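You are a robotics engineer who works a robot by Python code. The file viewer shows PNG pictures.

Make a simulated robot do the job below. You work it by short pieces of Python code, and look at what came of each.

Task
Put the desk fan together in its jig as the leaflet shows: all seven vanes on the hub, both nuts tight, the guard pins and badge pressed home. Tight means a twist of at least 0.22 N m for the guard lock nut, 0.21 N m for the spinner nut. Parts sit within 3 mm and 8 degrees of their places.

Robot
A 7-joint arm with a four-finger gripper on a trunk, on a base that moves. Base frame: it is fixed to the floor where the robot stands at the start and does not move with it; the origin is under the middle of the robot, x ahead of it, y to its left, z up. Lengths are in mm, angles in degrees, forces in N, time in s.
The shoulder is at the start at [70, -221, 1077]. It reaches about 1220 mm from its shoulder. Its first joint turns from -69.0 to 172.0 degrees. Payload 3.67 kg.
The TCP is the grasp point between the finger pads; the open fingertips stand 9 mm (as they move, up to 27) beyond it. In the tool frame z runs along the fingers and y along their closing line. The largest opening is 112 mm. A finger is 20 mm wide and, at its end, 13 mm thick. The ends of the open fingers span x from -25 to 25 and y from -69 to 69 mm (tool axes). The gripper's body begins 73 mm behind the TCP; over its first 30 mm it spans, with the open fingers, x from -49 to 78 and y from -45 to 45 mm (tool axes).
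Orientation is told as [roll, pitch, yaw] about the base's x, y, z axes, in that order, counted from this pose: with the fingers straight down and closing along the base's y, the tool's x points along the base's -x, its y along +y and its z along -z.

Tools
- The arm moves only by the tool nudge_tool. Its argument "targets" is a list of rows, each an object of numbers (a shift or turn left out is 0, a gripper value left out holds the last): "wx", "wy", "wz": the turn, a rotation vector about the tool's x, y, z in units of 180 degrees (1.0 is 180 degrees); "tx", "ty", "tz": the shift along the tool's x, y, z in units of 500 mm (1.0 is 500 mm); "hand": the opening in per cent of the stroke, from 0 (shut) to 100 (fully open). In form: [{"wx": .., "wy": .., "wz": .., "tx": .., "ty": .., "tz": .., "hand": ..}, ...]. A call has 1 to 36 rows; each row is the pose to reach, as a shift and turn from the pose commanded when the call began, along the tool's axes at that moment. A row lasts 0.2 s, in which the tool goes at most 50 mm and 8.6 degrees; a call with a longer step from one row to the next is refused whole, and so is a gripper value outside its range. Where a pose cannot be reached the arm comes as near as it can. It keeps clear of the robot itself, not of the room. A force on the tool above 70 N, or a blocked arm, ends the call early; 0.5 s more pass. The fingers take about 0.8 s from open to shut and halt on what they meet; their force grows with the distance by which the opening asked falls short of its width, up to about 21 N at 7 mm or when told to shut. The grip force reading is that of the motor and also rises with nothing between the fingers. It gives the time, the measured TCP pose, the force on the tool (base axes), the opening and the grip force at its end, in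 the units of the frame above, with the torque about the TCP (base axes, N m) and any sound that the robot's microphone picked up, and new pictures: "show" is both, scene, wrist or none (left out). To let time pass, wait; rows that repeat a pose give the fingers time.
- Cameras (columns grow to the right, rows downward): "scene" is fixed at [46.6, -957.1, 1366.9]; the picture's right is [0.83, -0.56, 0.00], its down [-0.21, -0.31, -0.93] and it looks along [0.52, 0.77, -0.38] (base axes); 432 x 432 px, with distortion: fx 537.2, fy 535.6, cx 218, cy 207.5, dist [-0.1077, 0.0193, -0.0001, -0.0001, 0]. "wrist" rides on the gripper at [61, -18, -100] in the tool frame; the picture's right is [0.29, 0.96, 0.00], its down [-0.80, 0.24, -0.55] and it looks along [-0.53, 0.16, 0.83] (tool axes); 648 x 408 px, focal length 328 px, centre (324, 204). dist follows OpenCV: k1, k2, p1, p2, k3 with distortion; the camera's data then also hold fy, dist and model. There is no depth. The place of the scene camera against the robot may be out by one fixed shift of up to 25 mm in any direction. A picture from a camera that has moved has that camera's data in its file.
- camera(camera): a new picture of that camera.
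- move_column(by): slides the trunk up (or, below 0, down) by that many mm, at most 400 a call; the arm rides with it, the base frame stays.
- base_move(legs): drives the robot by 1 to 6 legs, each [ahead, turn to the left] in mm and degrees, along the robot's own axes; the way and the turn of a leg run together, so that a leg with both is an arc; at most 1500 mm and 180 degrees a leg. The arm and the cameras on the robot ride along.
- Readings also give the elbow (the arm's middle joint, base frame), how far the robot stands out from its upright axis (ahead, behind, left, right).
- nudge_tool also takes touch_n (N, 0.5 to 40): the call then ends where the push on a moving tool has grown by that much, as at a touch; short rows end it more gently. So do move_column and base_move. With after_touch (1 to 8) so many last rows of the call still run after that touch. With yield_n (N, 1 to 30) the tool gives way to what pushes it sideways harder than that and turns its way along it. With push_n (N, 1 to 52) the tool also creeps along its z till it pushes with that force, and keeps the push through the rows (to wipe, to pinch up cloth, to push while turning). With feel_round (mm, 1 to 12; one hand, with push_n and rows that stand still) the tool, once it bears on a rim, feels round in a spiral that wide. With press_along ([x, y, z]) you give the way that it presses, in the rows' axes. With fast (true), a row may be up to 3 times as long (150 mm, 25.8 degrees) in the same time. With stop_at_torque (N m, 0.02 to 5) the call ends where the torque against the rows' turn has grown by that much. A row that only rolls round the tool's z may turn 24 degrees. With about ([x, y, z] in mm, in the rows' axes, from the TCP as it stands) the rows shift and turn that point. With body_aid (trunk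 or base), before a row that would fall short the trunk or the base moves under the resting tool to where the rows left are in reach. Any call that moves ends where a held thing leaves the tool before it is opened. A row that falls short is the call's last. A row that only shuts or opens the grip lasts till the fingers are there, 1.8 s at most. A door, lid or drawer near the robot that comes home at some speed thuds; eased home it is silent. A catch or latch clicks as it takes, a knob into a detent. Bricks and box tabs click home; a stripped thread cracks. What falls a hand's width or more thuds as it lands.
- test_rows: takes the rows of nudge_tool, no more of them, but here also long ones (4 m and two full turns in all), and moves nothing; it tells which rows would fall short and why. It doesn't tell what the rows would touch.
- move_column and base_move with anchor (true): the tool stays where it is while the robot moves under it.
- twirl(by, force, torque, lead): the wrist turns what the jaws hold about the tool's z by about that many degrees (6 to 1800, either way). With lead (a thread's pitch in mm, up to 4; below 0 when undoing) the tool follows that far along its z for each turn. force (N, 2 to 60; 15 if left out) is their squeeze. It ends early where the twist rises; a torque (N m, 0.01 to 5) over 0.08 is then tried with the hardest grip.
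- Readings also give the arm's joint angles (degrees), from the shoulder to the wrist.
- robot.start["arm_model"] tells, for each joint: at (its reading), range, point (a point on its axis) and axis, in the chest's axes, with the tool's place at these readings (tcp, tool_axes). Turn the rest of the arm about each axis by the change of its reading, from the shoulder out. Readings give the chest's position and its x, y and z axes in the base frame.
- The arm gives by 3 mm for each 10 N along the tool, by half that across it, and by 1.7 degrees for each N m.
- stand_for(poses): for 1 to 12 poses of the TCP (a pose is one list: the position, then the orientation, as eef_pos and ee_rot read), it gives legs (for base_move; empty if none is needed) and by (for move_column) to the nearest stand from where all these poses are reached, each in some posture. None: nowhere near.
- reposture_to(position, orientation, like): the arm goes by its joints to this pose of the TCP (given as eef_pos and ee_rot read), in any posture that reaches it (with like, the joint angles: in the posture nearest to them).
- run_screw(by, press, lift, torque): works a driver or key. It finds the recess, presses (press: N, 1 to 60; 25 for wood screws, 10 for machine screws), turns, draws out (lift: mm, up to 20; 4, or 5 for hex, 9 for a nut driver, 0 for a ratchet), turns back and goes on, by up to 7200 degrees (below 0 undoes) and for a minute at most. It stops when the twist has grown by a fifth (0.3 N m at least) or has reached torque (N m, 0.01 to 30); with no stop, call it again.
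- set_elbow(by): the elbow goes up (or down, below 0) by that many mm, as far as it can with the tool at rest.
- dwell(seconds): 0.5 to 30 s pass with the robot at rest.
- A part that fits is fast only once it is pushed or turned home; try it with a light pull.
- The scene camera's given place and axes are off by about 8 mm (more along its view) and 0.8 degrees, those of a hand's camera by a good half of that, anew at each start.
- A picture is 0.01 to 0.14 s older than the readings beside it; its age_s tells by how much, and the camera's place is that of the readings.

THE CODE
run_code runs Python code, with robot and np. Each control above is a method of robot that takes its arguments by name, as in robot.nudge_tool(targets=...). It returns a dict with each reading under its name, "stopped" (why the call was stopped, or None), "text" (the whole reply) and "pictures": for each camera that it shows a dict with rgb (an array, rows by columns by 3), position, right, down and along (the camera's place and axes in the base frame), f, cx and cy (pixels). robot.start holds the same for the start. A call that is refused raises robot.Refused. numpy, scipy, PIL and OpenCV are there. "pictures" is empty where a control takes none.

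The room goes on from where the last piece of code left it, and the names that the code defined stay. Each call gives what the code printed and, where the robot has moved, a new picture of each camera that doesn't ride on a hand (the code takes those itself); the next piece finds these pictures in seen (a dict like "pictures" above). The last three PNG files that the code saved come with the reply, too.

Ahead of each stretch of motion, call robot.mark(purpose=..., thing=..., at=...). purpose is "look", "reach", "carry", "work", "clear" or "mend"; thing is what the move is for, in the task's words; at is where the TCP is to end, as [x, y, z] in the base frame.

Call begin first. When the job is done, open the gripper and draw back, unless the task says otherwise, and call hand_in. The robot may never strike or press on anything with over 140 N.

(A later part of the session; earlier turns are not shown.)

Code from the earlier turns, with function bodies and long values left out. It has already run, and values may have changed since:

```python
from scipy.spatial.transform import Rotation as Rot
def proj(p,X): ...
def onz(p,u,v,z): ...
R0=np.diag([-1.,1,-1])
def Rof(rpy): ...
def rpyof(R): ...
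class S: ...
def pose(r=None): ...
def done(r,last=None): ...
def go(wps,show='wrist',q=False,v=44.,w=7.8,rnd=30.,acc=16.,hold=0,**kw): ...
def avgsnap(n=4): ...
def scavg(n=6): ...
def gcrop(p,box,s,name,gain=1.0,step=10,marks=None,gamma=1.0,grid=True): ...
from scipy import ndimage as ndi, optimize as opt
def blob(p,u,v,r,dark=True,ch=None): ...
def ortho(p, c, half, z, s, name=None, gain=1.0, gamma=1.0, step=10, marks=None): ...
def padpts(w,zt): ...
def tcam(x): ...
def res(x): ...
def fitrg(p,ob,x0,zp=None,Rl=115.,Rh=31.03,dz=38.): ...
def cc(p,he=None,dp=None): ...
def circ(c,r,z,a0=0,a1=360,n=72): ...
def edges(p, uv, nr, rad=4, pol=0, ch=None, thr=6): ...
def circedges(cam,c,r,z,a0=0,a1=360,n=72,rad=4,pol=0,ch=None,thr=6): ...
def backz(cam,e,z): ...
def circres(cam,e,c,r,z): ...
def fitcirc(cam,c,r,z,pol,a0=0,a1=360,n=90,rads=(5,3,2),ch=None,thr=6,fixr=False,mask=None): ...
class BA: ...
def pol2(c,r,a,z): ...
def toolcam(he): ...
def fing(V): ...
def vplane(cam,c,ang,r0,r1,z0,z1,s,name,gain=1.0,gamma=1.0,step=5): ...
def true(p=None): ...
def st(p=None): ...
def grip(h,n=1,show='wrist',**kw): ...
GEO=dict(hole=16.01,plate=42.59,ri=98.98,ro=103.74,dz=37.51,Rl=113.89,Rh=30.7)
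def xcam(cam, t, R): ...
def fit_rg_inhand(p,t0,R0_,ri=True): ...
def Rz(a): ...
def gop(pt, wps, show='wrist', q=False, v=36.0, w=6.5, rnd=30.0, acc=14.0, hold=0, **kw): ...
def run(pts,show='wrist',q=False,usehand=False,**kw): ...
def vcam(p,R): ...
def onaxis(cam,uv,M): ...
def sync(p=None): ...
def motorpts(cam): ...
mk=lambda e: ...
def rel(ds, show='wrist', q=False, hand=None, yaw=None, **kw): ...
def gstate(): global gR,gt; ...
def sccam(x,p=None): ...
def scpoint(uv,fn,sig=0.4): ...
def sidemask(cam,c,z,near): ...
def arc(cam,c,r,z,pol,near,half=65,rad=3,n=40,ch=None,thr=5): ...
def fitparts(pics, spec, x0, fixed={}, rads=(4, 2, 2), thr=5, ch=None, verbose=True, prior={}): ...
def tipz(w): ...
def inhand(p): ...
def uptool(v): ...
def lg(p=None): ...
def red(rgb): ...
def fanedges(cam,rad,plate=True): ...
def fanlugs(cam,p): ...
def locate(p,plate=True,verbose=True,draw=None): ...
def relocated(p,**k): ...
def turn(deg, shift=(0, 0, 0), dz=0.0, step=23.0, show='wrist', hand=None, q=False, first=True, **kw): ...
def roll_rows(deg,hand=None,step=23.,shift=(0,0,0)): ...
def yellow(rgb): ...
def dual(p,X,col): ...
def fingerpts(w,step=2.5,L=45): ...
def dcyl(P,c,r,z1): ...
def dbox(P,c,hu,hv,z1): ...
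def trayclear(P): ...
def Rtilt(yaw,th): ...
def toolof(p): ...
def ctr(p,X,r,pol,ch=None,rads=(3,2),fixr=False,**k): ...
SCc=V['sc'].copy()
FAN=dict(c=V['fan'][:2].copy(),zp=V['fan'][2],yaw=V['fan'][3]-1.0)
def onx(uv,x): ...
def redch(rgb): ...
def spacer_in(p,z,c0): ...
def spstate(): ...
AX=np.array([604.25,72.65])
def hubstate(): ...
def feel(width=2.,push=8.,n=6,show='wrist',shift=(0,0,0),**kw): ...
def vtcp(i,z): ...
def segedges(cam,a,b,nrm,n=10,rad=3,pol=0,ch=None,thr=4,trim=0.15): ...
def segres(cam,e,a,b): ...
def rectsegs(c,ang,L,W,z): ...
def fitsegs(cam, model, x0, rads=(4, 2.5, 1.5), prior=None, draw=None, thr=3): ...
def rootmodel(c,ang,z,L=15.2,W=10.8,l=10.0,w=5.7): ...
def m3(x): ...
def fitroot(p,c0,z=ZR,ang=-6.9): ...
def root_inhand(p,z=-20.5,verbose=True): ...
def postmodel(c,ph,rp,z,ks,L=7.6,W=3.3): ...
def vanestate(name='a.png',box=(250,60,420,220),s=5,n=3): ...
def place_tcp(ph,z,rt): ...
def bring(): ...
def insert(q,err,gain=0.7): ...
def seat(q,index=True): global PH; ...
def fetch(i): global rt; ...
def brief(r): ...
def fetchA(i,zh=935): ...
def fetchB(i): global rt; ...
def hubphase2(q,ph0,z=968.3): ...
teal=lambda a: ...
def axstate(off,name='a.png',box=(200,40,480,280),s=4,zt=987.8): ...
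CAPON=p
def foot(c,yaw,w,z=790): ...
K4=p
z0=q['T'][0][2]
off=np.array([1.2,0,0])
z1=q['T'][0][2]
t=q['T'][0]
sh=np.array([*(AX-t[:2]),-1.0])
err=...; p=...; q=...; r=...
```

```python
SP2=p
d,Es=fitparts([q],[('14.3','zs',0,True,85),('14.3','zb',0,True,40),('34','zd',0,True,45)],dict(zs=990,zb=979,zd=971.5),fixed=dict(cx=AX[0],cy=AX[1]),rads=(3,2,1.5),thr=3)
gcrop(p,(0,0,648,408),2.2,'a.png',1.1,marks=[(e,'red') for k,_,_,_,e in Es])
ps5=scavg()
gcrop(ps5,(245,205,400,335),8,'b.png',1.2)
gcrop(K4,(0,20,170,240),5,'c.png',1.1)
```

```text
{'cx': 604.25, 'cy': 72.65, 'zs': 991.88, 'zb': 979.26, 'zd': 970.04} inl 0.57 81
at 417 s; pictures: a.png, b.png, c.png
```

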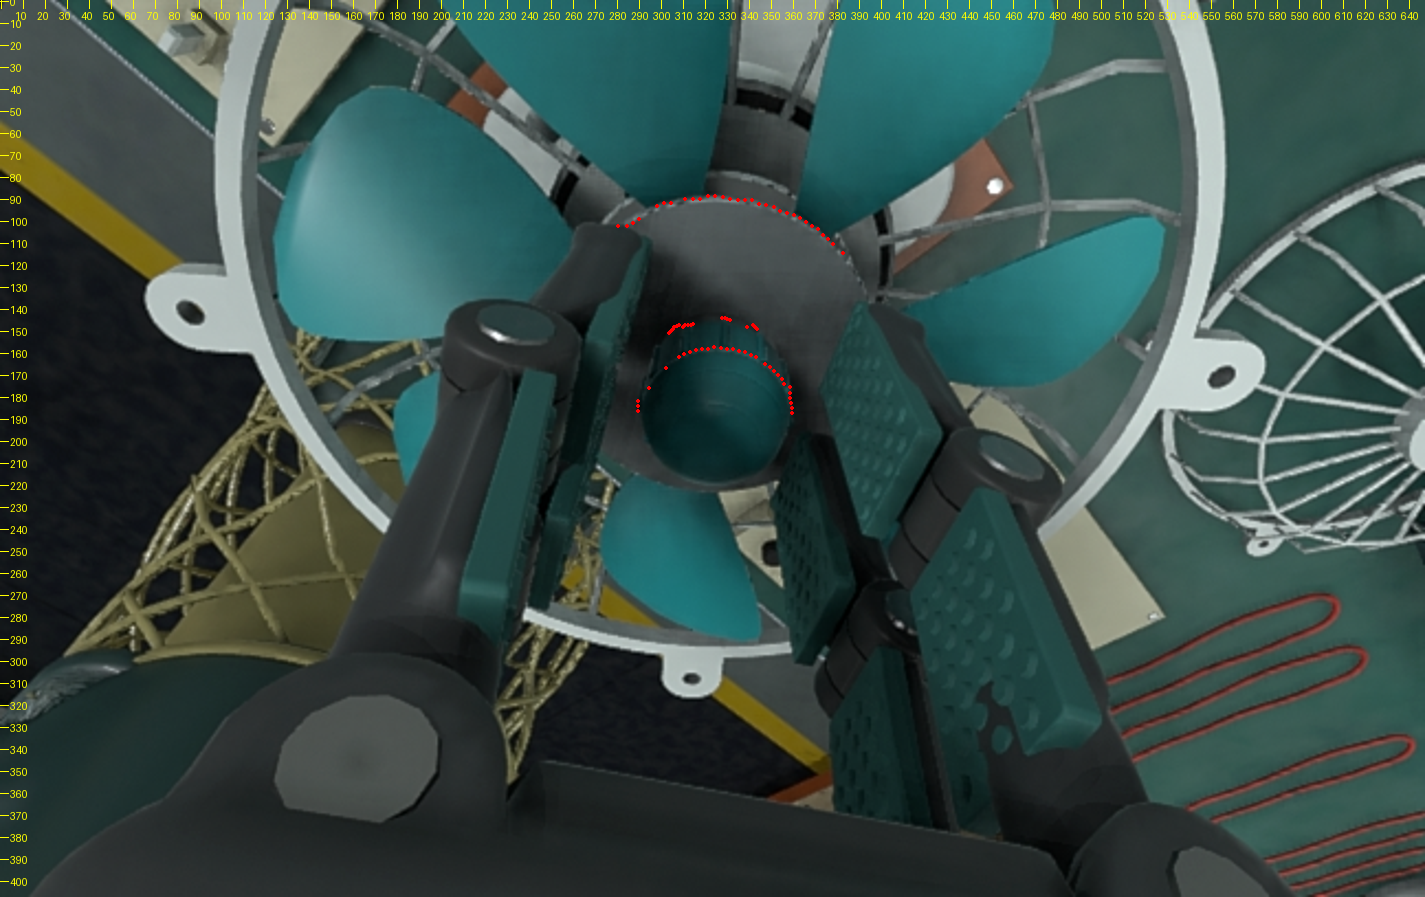

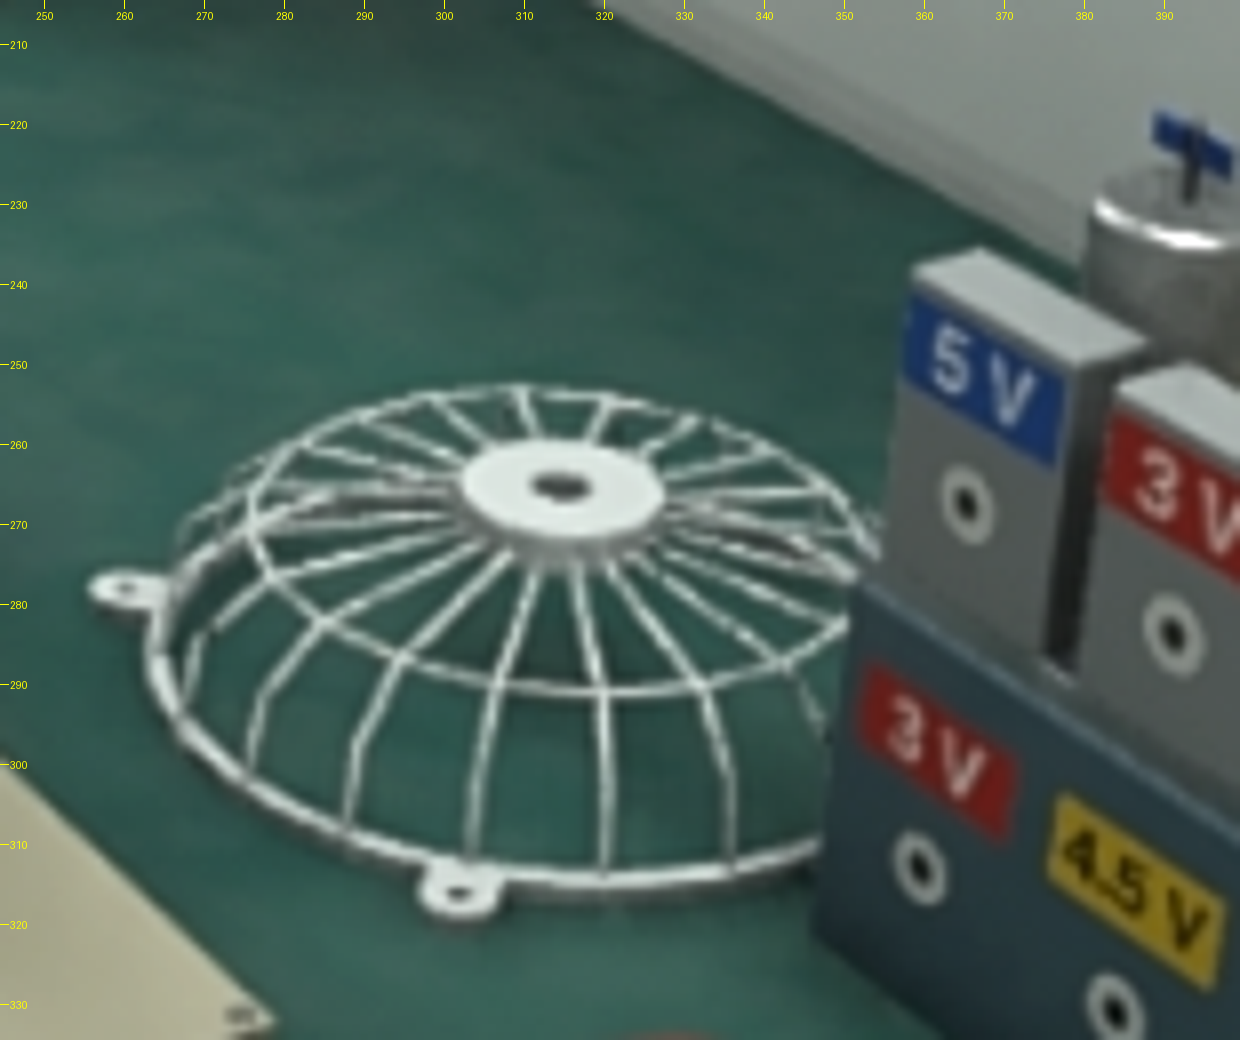

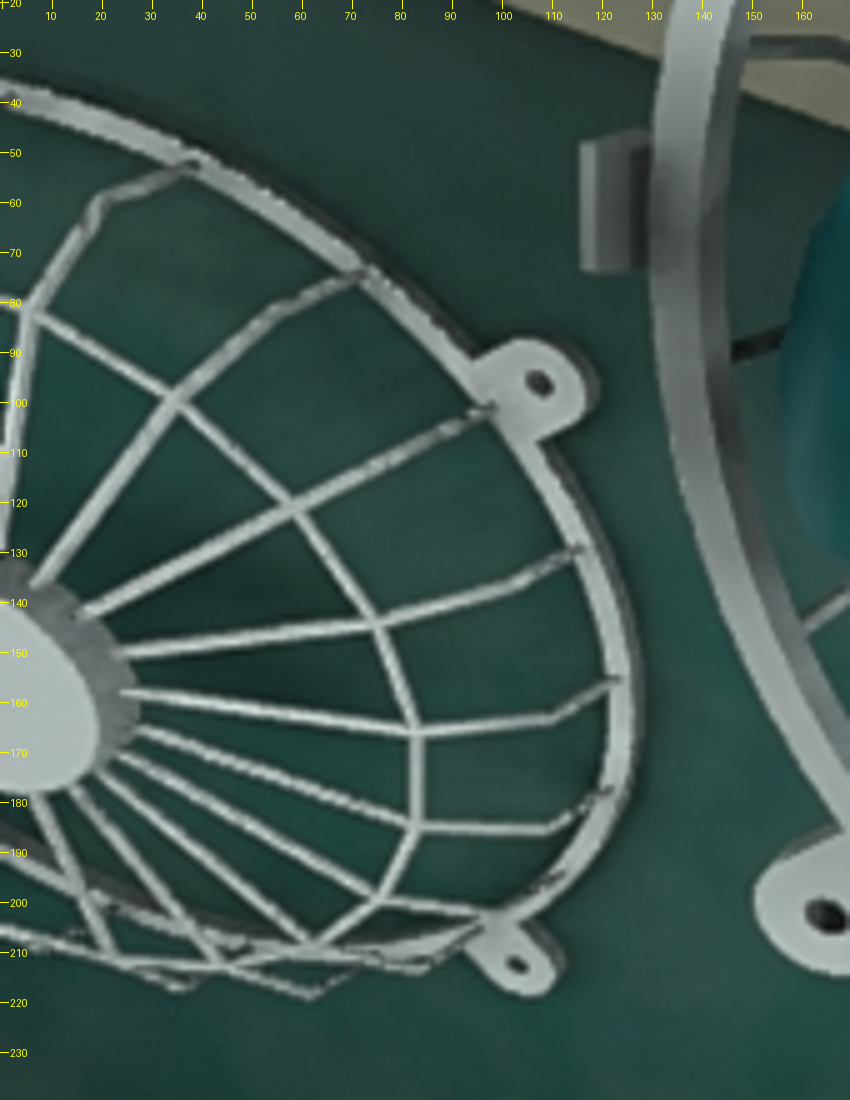

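```python
sc=sccam(SCc,ps5)
gcrop(CAPON,(420,180,648,380),6,'a.png',1.0)
c5=cc(relocated(K4,plate=False,verbose=False))
print('lugs',onz(c5,107.5,96.3,784),onz(c5,103.2,212.5,784),onz(sc,260.3,278,784),onz(sc,301.8,316.2,784))
b=onz(sc,346,320,780); print('box corner',b)
for uv in[(352,277),(359,238),(367,235.5),(388,247),(379,250)]:
    print(uv,[onz(sc,*uv,z).round(0).tolist() for z in(850,900,950)])
for z in(835,840,845,850): print(z,onz(sc,314.6,265.4,z), np.linalg.norm(onz(sc,302.3,264,z)-onz(sc,327.4,266.6,z)))
```

```text
lugs [ 687.08 -147.09  784.  ] [ 847.45 -171.26  784.  ] [ 687.51 -147.29  784.  ] [ 663.2 -308.   784. ]
box corner [ 728.59 -361.64  780.  ]
(352, 277) [[764.0, -334.0, 850.0], [695.0, -392.0, 900.0], [626.0, -451.0, 950.0]]
(359, 238) [[908.0, -220.0, 850.0], [824.0, -290.0, 900.0], [741.0, -359.0, 950.0]]
(367, 235.5) [[933.0, -221.0, 850.0], [847.0, -291.0, 900.0], [761.0, -360.0, 950.0]]
(388, 247) [[926.0, -287.0, 850.0], [841.0, -350.0, 900.0], [756.0, -413.0, 950.0]]
(379, 250) [[898.0, -286.0, 850.0], [816.0, -349.0, 900.0], [734.0, -412.0, 950.0]]
835 [ 756.55 -238.4   835.  ] 51.626777961438506
840 [ 749.9  -244.98  840.  ] 51.14125849234646
845 [ 743.24 -251.55  845.  ] 50.655739023254405
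850 [ 736.58 -258.13  850.  ] 50.17021955416235
at 417 s; pictures: a.png
```

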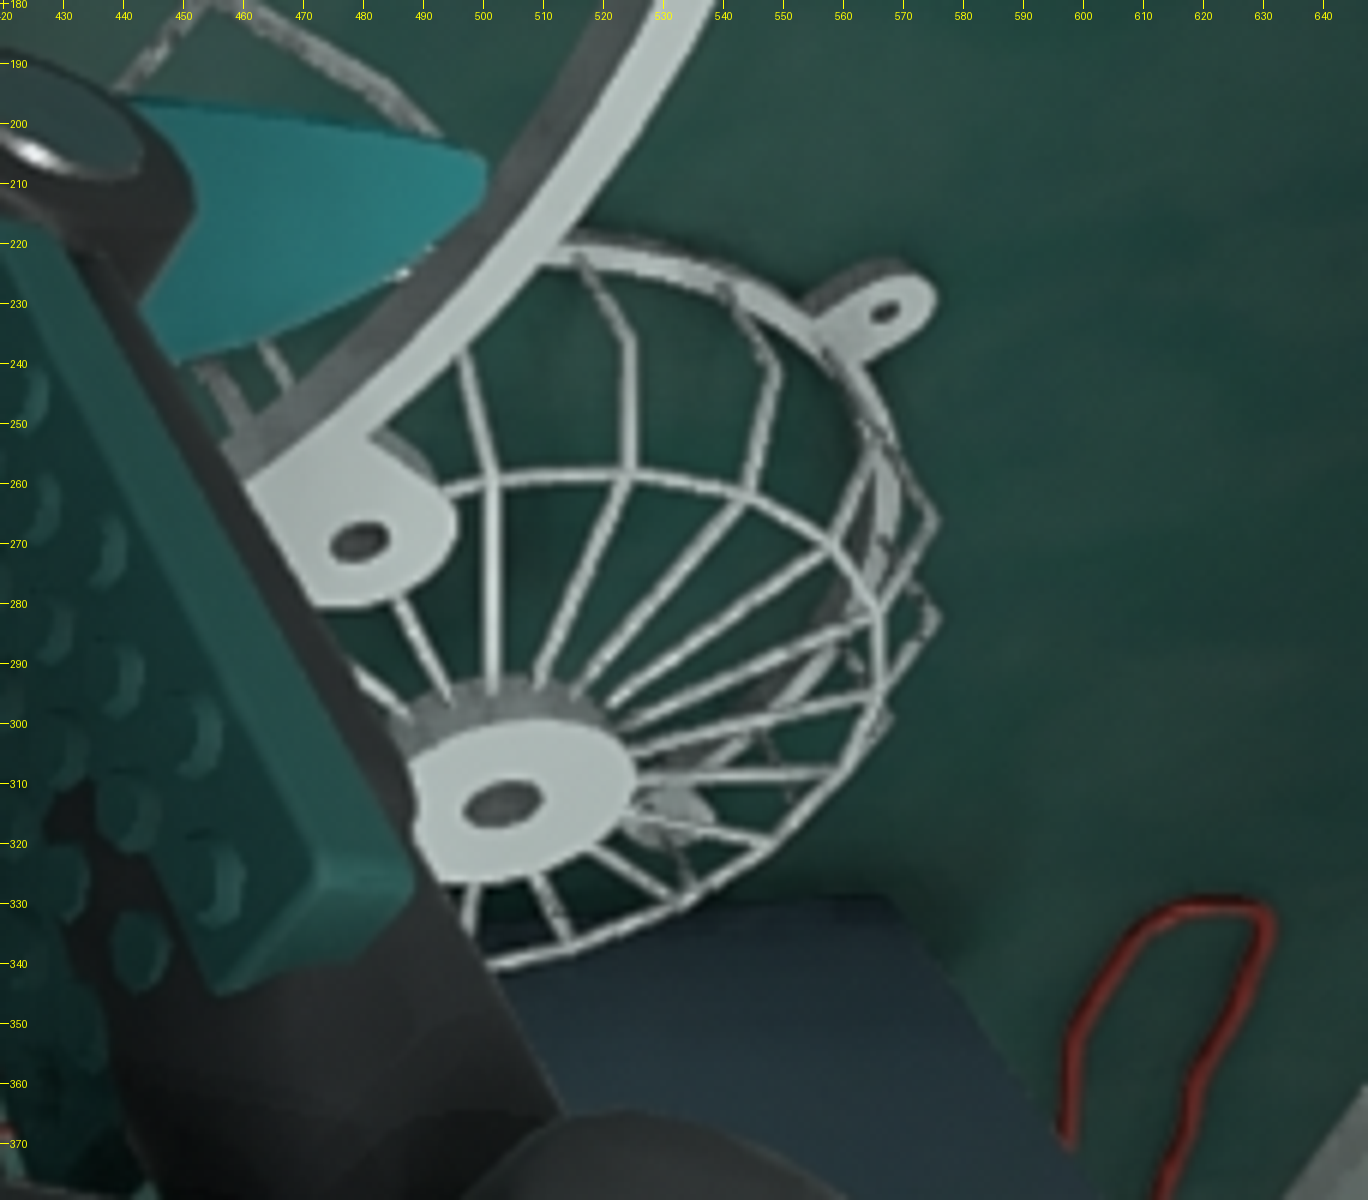

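```python
Rg=Rof((0,0,-150)); cg=np.array([755.7,-239.3])
robot.mark(purpose='reach',thing='front guard',at=[*cg,855])
p0=S.cp.copy(); S.hand=35
r=go([(p0+[0,0,48],Rof((0,0,-154)),38),(np.array([712,-145,1025]),Rg,58),(np.array([*cg,940]),Rg,58),(np.array([*cg,882]),Rg,58)],rnd=24,acc=14,hold=1,show='none')
print(r['joint angles'],r['elbow'])
G0=avgsnap(4); print(S.cp-true(G0)[0])
gcrop(G0,(0,0,648,408),2.3,'a.png',1.0,marks=[(proj(cc(G0),circ(cg,25.7,835.5,n=36)),'yellow'),(proj(cc(G0),[pol2(cg,114.8,38.4+90*k,784) for k in range(4)]),'red')])
```

```text
t 420.4 pos [754.7, -240.5, 883.3] rot [0.2, 0.2, -150.0] F [-0.3, -0.2, -0.2] M [0.01, 0.01, 0.01] w 64.9 gf 0.1  
[119.2, 43.7, 52.8, 102.3, 107.7, 70.7, 18.7] [426.2, -560.7, 1254.5]
[ 1.15  1.16 -1.42]
at 420 s; pictures: scene, a.png
```

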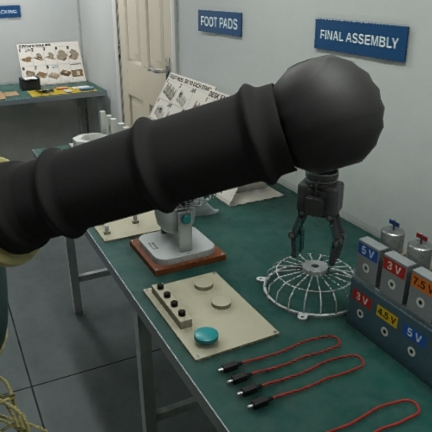

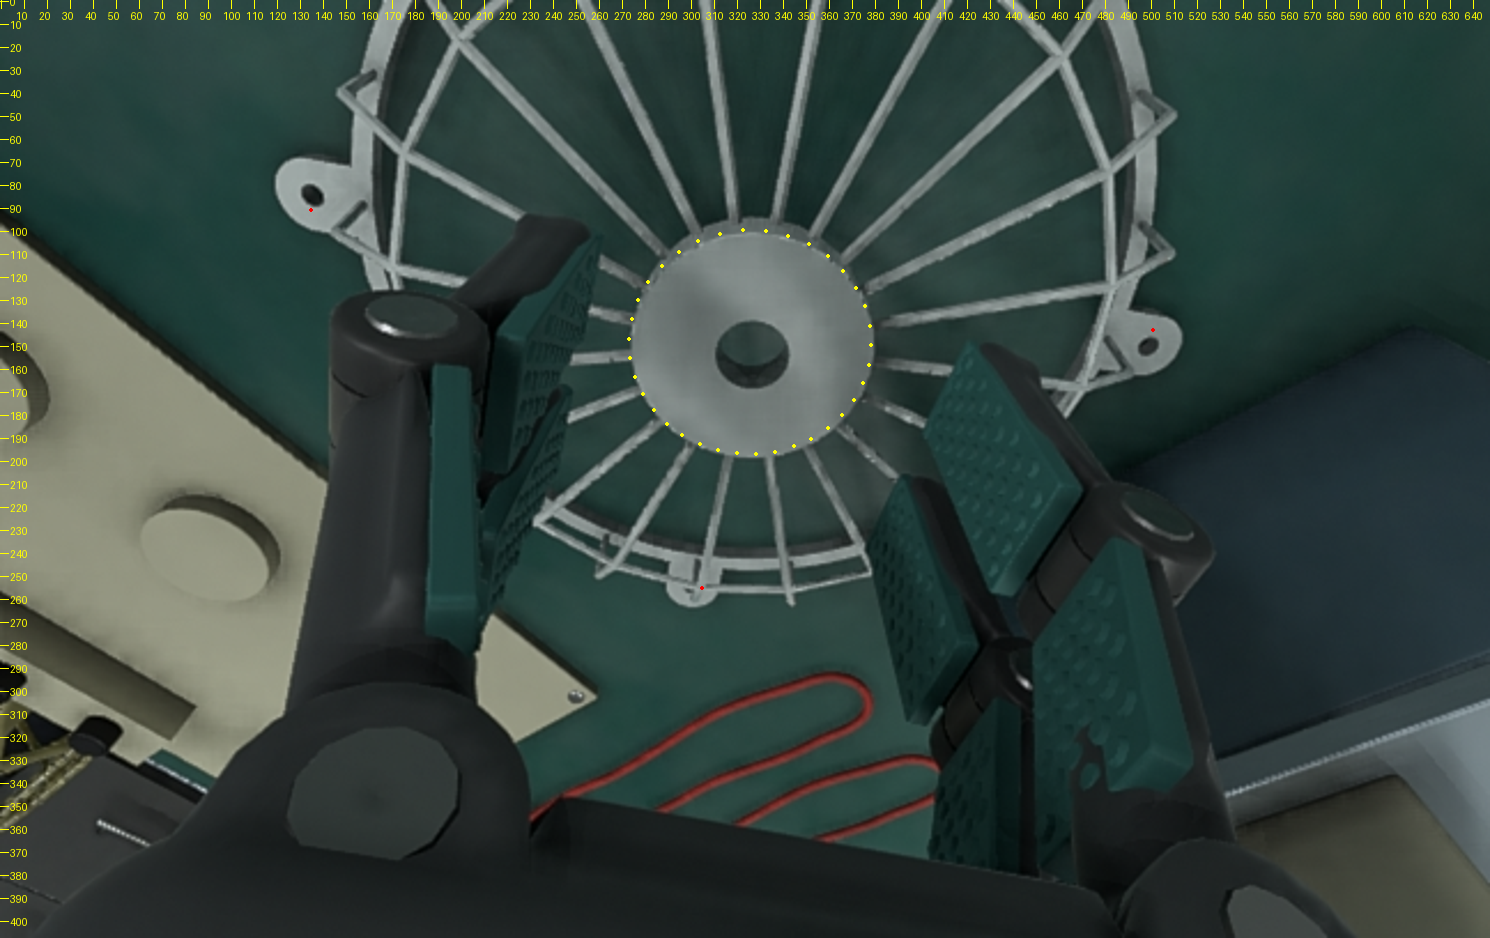

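```python
print(GEO,FAN)
d,Es=fitparts([G0],[('rb','zt',-1,None,0),('rh','zt',1,None,0)],dict(cx=755.7,cy=-239.3,zt=835.5,rb=25.7,rh=7.8),rads=(3,2,1.5),thr=4,prior=dict(zt=(835.5,1.0)))
FG=d; cam=cc(G0); c=(d['cx'],d['cy'])
gcrop(G0,(260,80,400,220),8,'a.png',1.3,marks=[(e,'red') for k,_,_,_,e in Es]+[(proj(cam,circ(c,d['rb'],d['zt']-10,a0=-30,a1=90,n=12)),'yellow'),(proj(cam,circ(c,d['rh'],d['zt']-10,n=24)),'blue')])
gcrop(G0,(105,40,205,140),10,'b.png',1.3)
gcrop(G0,(450,90,550,190),10,'c.png',1.3)
```

```text
{'hole': np.float64(16.19982268769367), 'plate': np.float64(42.85530584648945), 'ri': np.float64(99.80190659753856), 'ro': np.float64(104.4375137561795), 'dz': np.float64(37.87737464888674), 'Rl': np.float64(114.77834743517022), 'Rh': np.float64(30.94473436964824)} {'c': array([603.62,  72.28]), 'zp': np.float64(922.4581690832623), 'yaw': 129.17}
{'cx': 755.53, 'cy': -240.34, 'zt': 835.5, 'rb': 25.84, 'rh': 7.94} inl 0.93 121
at 420 s; pictures: a.png, b.png, c.png
```

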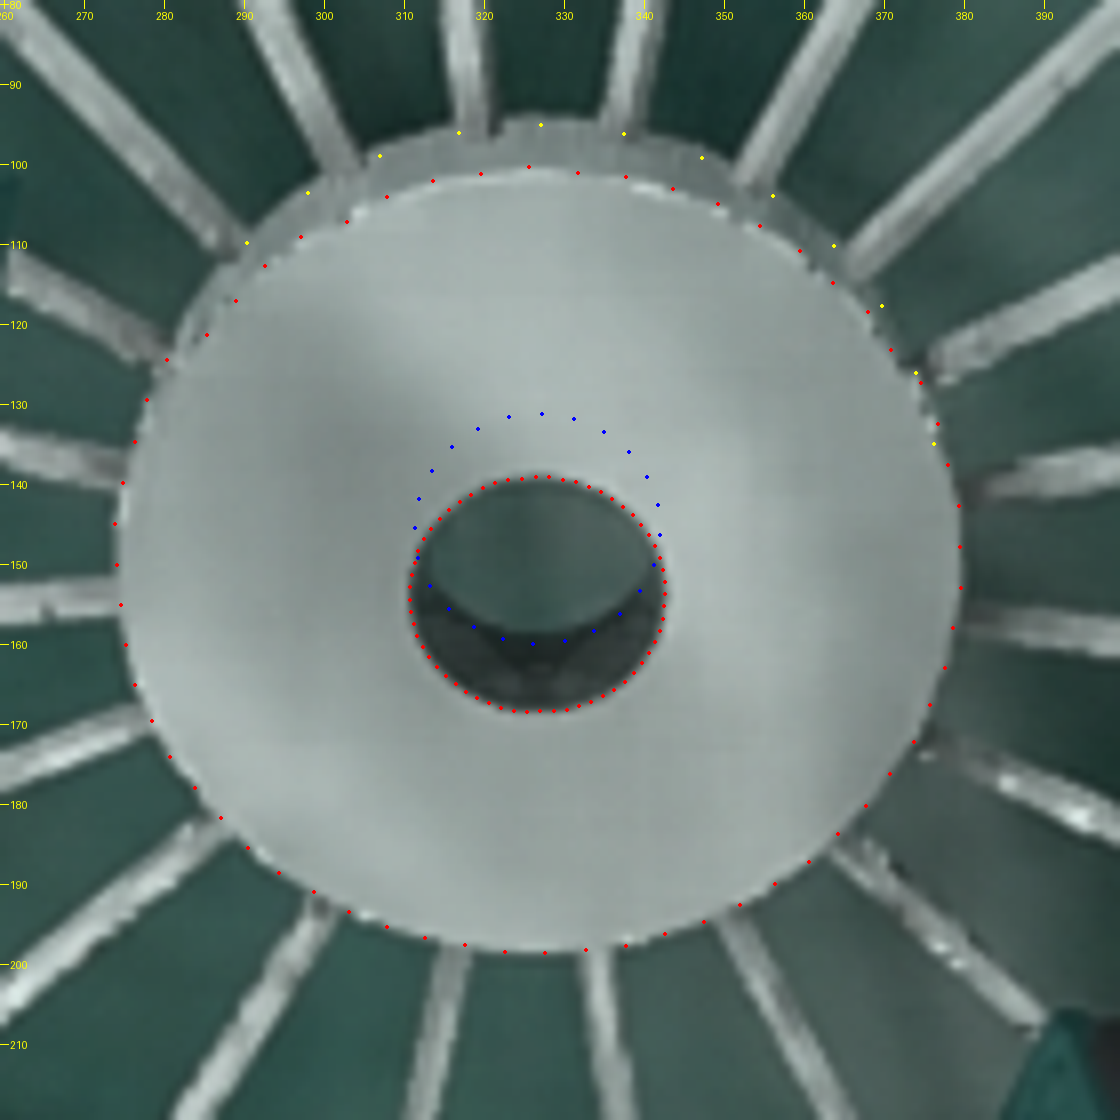

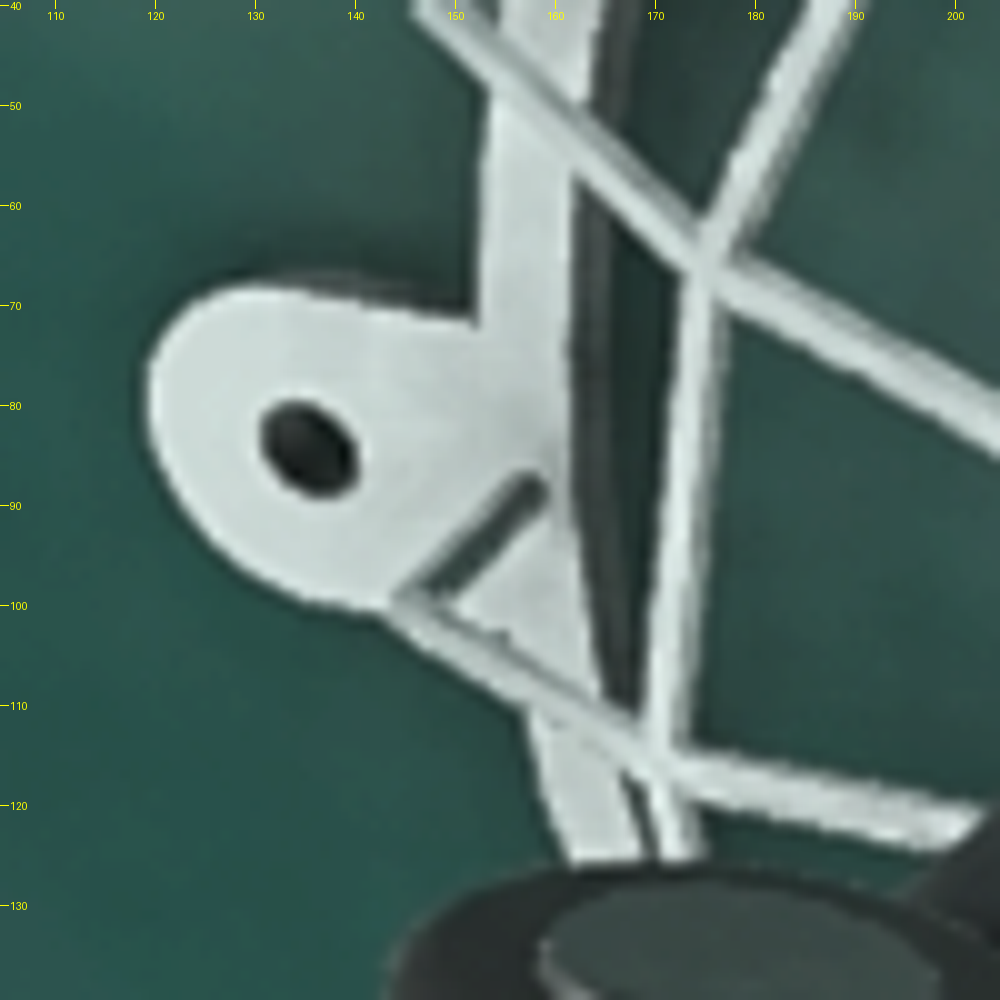

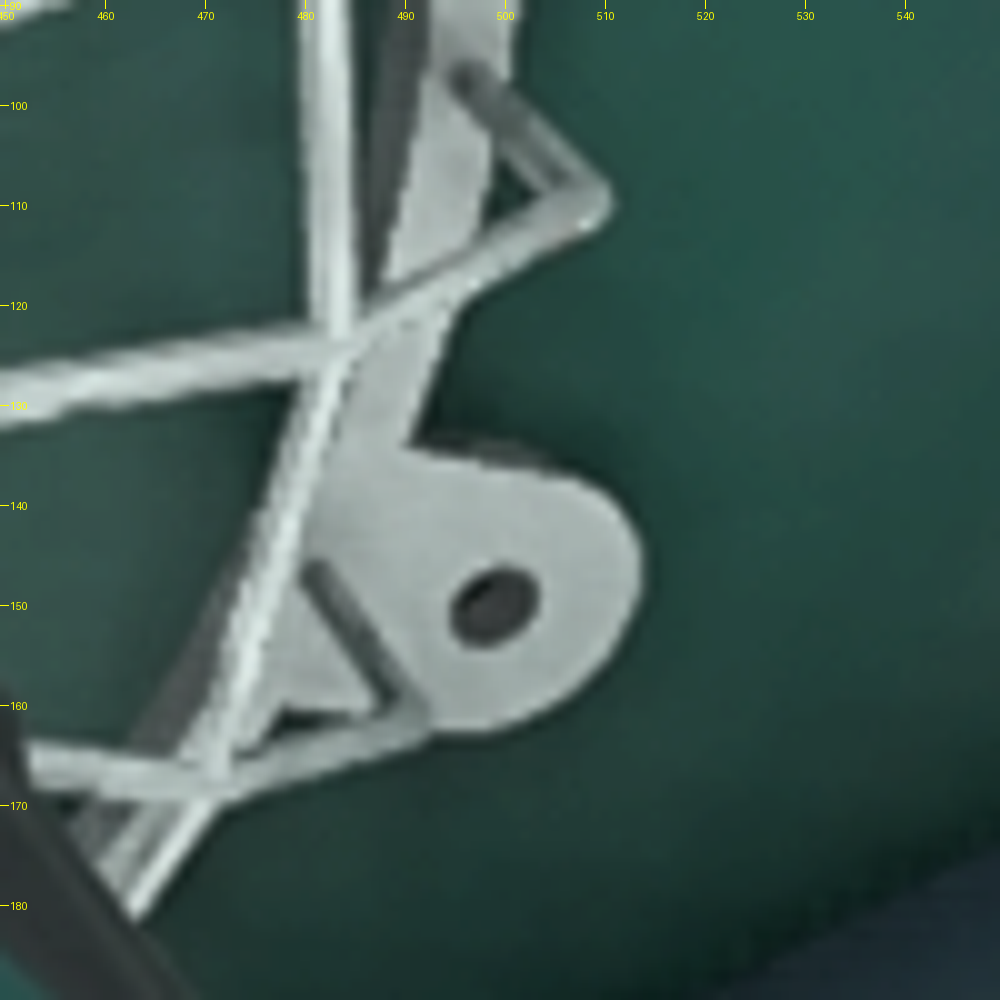

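```python
def ringpts(r,z,a0=0,a1=360,n=72):
    a=np.radians(np.linspace(a0,a1,n,endpoint=False)); return np.c_[r*np.cos(a),r*np.sin(a),np.full(n,z)]
def camin(cam,t,R):
    o=dict(cam); o['position']=R.T@(cam['position']-t)
    for k in('right','down','along'): o[k]=R.T@cam[k]
    return o
FGH=51.3
def fgfit(cam,t0,yaw0,H=None,freeH=False,tilt=0.5,rads=(4,2.5,1.5),verbose=True,boss=True):
    # guard frame: origin at the middle of the rim's top face, a lug along x
    H=FGH if H is None else H
    x=np.r_[t0,0,0,yaw0,H]; g=cam['rgb'][...,0].astype(float)
    def P(x): return x[:3],Rot.from_rotvec(np.radians([x[3],x[4],0])).as_matrix()@Rz(x[5])
    for rad in rads:
        c=camin(cam,*P(x)); Es=[]
        for r_,top,pol,n in((GEO['ri'],0,1,180),(GEO['ro'],0,-1,180))+(((25.84,1,-1,60),(7.94,1,1,40)) if boss else ()):
            e=circedges(c,(0,0),r_,x[6]*top,n=n,rad=rad,pol=pol,ch=g,thr=6)
            if len(e)>3: Es.append((e,r_,top,pol))
        Ls=[]
        for i in range(4):
            X=pol2((0,0),GEO['Rl'],90*i,0); uv=proj(c,X)[0]
            if not(12<uv[0]<636 and 12<uv[1]<396): continue
            ring=proj(c,circ(X,6,0,n=16)); val=ndi.map_coordinates(g,[ring[:,1],ring[:,0]],order=1)
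            if np.sort(val)[2]<0.6*np.median(val) or np.median(val)<80: continue
            cc_,r_,e,rms,n=fitcirc(c,X,2.7,0,1,n=24,rads=(3.5,2,1.5),ch=g,fixr=False)
            if len(e)>14 and 2<r_<3.4 and rms<0.5: Ls.append((i,proj(c,[*cc_,0])[0],r_))
        def f(x):
            c=camin(cam,*P(x))
            return np.concatenate([circres(c,e,(0,0),r_,x[6]*top)+0.17*pol for e,r_,top,pol in Es]+[2.5*(proj(c,pol2((0,0),GEO['Rl'],90*i,0))[0]-uv) for i,uv,_ in Ls]+[x[3:5]/tilt*.4,[(x[6]-H)*(0.01 if freeH else 30)],[(x[5]-yaw0)*0.02]])
        s=opt.least_squares(f,x,loss='cauchy',f_scale=0.4); x=s.x
    if verbose: print('guard',x,'inl',(np.abs(s.fun)<.5).sum(),len(s.fun),'lugs',[(i,round(r_,2)) for i,_,r_ in Ls],(s.fun[-4-2*len(Ls):-4]/2.5).round(2))
    return P(x),x,[(e,'red') for e,_,_,_ in Es]+[(uv,'blue') for _,uv,_ in Ls]
cam=cc(G0)
(tg_,Rg_),x,mk=fgfit(cam,[755.5,-240.3,784.5],36.3,freeH=True,tilt=0.05)
gcrop(G0,(100,0,540,280),3.3,'a.png',1.2,marks=mk)
print('boss top',x[2]+x[6])
```

```text
guard [ 755.76 -240.31  784.2    -0.04   -0.19   36.25   51.44] inl 223 242 lugs [(1, np.float64(2.7)), (3, np.float64(2.76))] [-0.02  0.05 -0.03  0.05]
boss top 835.6358609634259
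at 420 s; pictures: a.png
```

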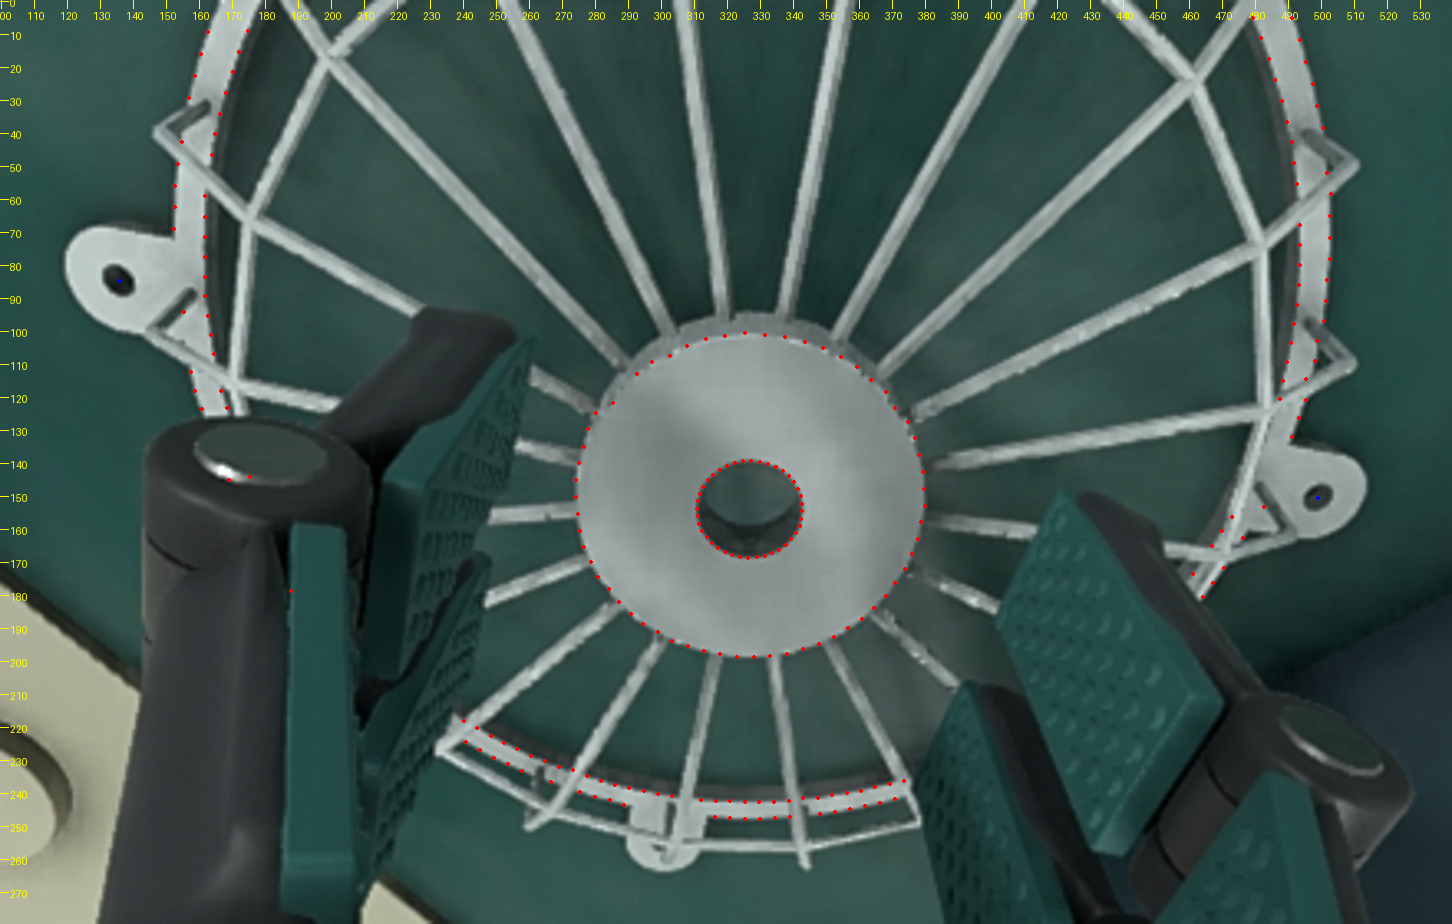

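```python
FGH=51.44
t,R=true(G0); S.cp=0.35*t+0.65*S.cp
tg=np.array([*tg_[:2],855.5])
r=go([(tg+[0,0,9],Rg,55),(tg,Rg,55)],v=9,acc=5,rnd=5,hold=1,show='none')
G1=avgsnap(3); cam=cc(G1); t,R=true(G1)
(tg_,Rg_),x,mk=fgfit(cam,tg_,36.25,tilt=0.1)
v=R.T@(tg_+Rg_@[0,0,FGH]-t); print('boss top in tool',v,S.cp-t)
gcrop(G1,(60,0,580,320),2.8,'a.png',1.2,marks=mk)
```

```text
t 421.8 pos [756.2, -240.4, 854.7] rot [0.1, 0.2, -150.0] F [0.0, -0.1, 0.4] M [0.01, 0.01, 0.01] w 62.2 gf 0.0  
guard [ 755.63 -240.33  784.28    0.01   -0.15   36.28   51.44] inl 221 255 lugs [(1, np.float64(2.76)), (2, np.float64(2.45)), (3, np.float64(2.77))] [-0.03  0.07  0.25 -0.1  -0.12  0.13]
boss top in tool [-0.61 -0.16 19.22] [-0.26 -0.13  0.56]
at 422 s; pictures: scene, a.png
```

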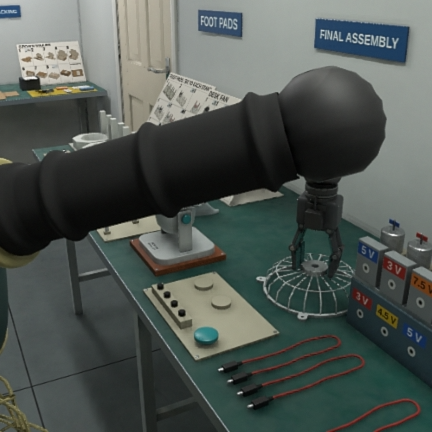

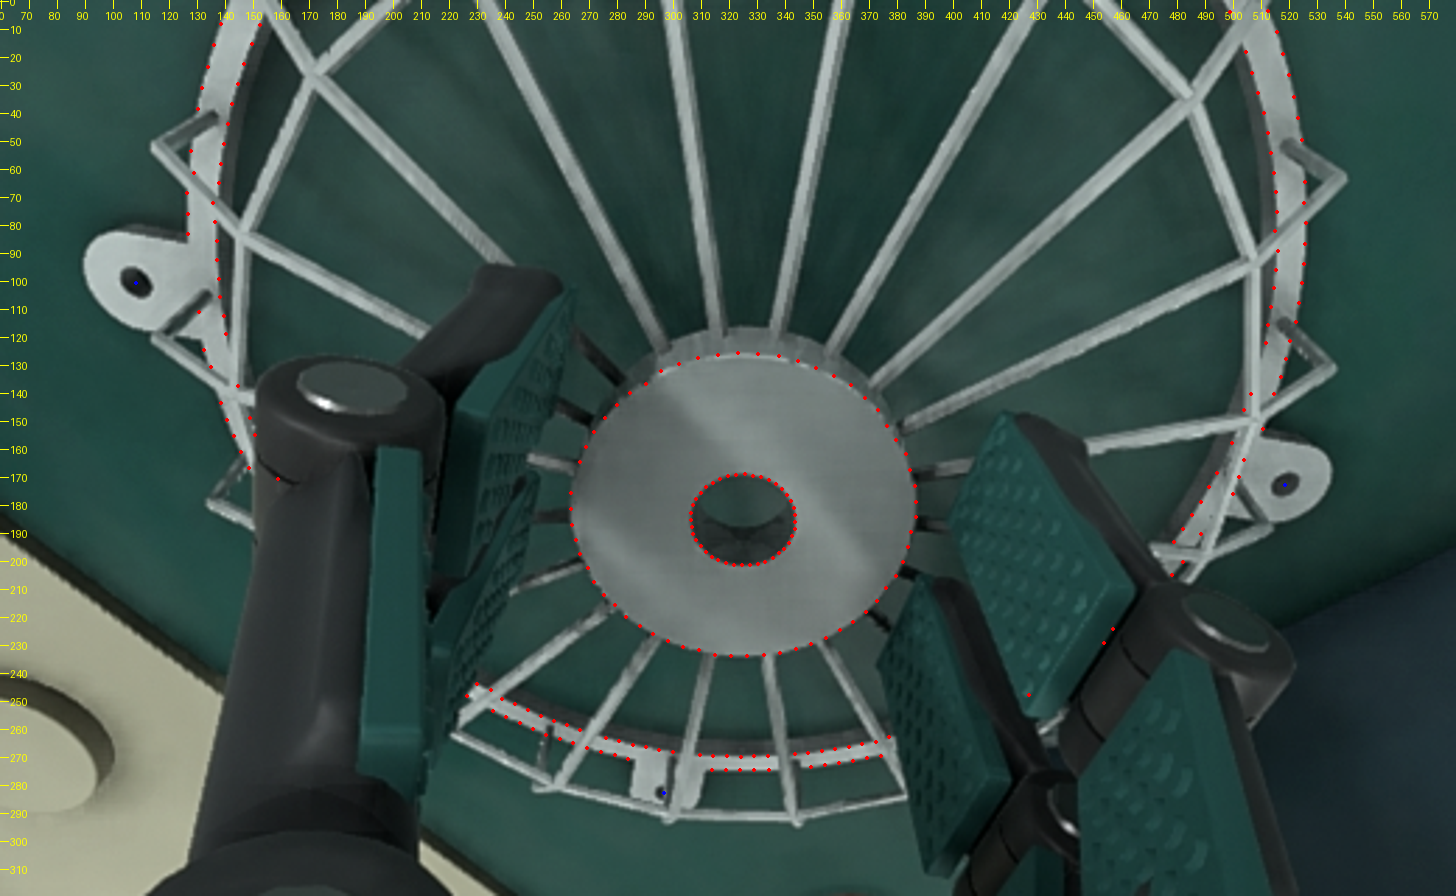

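```python
dd=R@np.array([0.6*v[0],0.6*v[1],0]); dd[2]=0.2
r=rel([dd]*4,hand=[49,43,30,0],show='none')
assert 45<r['gripper_width']<53
robot.mark(purpose='carry',thing='front guard',at=[*FAN['c'],1035.5])
r=rel([(0,0,2),(0,0,6),(0,0.5,13),(0,1.5,24),(0,1.5,24)],touch_n=12,show='none')
G2=avgsnap(4)
yh=36.28-rpyof(R)[2]
(th_,Rh_),xh,mk=fgfit(cc(inhand(G2)),[0,0,-19.5-FGH],yh,tilt=2.)
gcrop(G2,(60,0,580,320),2.8,'a.png',1.2,marks=mk); print(yh)
```

```text
t 423.4 pos [754.3, -240.8, 857.3] rot [0.1, -0.2, -150.0] F [-1.6, -0.8, 4.8] M [-0.13, -0.03, -0.25] w 50.3 gf 20.9  
t 424.9 pos [752.8, -238.4, 881.6] rot [0.1, -0.1, -150.0] F [0.0, 0.6, -0.8] M [0.0, -0.02, 0.01] w 50.3 gf 20.3  
guard [ -0.08  -0.13 -72.43  -0.13   0.28 186.42  51.44] inl 212 252 lugs [(1, np.float64(2.74)), (2, np.float64(2.49)), (3, np.float64(2.73))] [-0.02  0.04  0.11  0.12 -0.09  0.19]
186.2422642524664
at 425 s; pictures: scene, a.png
```

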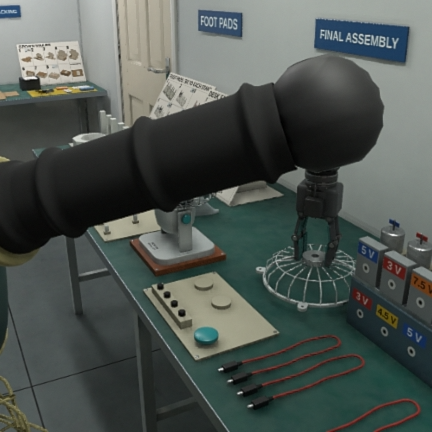

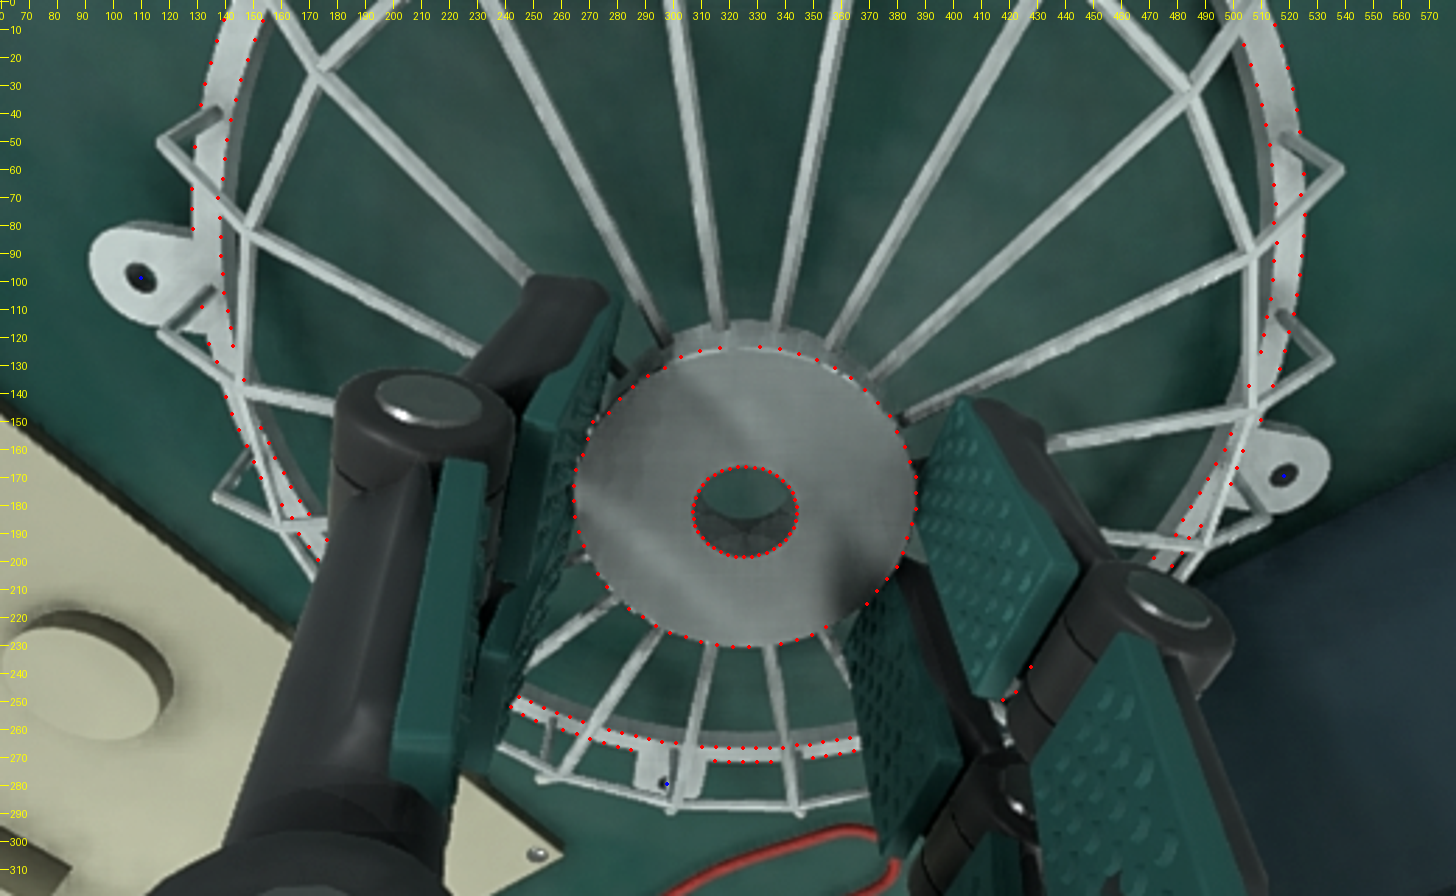

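```python
def fgtarget(zrim):
    # tool pose that puts the held guard level on the fan's axis with its rim top at zrim
    Rup=Rz(39.17)@Rh_.T      # upright tool frame in the base
    return np.array([*FAN['c'],zrim])-Rup@th_, Rup@R0
tg,Rt=fgtarget(1013); print(tg,rpyof(Rt))
S.cp=0.6*true(G2)[0]+0.4*S.cp; p0=S.cp.copy()
r=go([(p0+[0,8,90],Rg),(np.array([728,-185,1102]),Rg),(tg+[0,0,22],Rt),(tg,Rt)],rnd=30,v=40,acc=9,hold=2,show='none')
G3=avgsnap(4)
(th_,Rh_),xh,mk=fgfit(cc(inhand(G3)),th_,xh[5],tilt=2.)
t,R,Es,Ls=locate(G3,plate=False)
gcrop(G3,(60,0,580,320),2.8,'a.png',1.1,marks=[(e,'red') for e,_,_,_ in Es]+[(uv,'blue') for _,uv,_ in Ls])
def fgerr(t,R):
    Rup=R@R0.T; c=t+Rup@th_; Rw=Rup@Rh_
    e=np.r_[c[:2]-FAN['c'],np.degrees(np.arctan2(Rw[1,0],Rw[0,0]))-39.17]
    print('   rim top z',round(c[2],1),'ERR x,y,yaw',e,'tilt',np.degrees(Rw[:2,2]),'cmd-true',S.cp-t); return c,e
c,e=fgerr(t,R)
```

```text
[ 603.84   72.46 1085.43] [   0.13   -0.28 -147.25]
t 428.8 pos [605.5, 73.0, 1083.0] rot [0.4, -0.3, -147.4] F [-0.3, 0.8, -0.7] M [-0.05, -0.01, -0.03] w 50.3 gf 21.0  
guard [ -0.07  -0.1  -72.43  -0.14   0.27 186.41  51.44] inl 193 238 lugs [(1, np.float64(2.77)), (2, np.float64(2.48)), (3, np.float64(2.73))] [-0.04  0.04  0.13  0.04 -0.16  0.28]
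locate [-0.12 -0.   -0.63  0.    0.02  0.34] inl 111 130 lugs [(1, np.float64(2.6)), (2, np.float64(2.7))] [ 0.02  0.04 -0.03 -0.03]
   rim top z 1009.5 ERR x,y,yaw [1.22 0.27 0.14] tilt [-0.14  0.25] cmd-true [-1.01 -0.62  3.47]
at 429 s; pictures: scene, a.png
```

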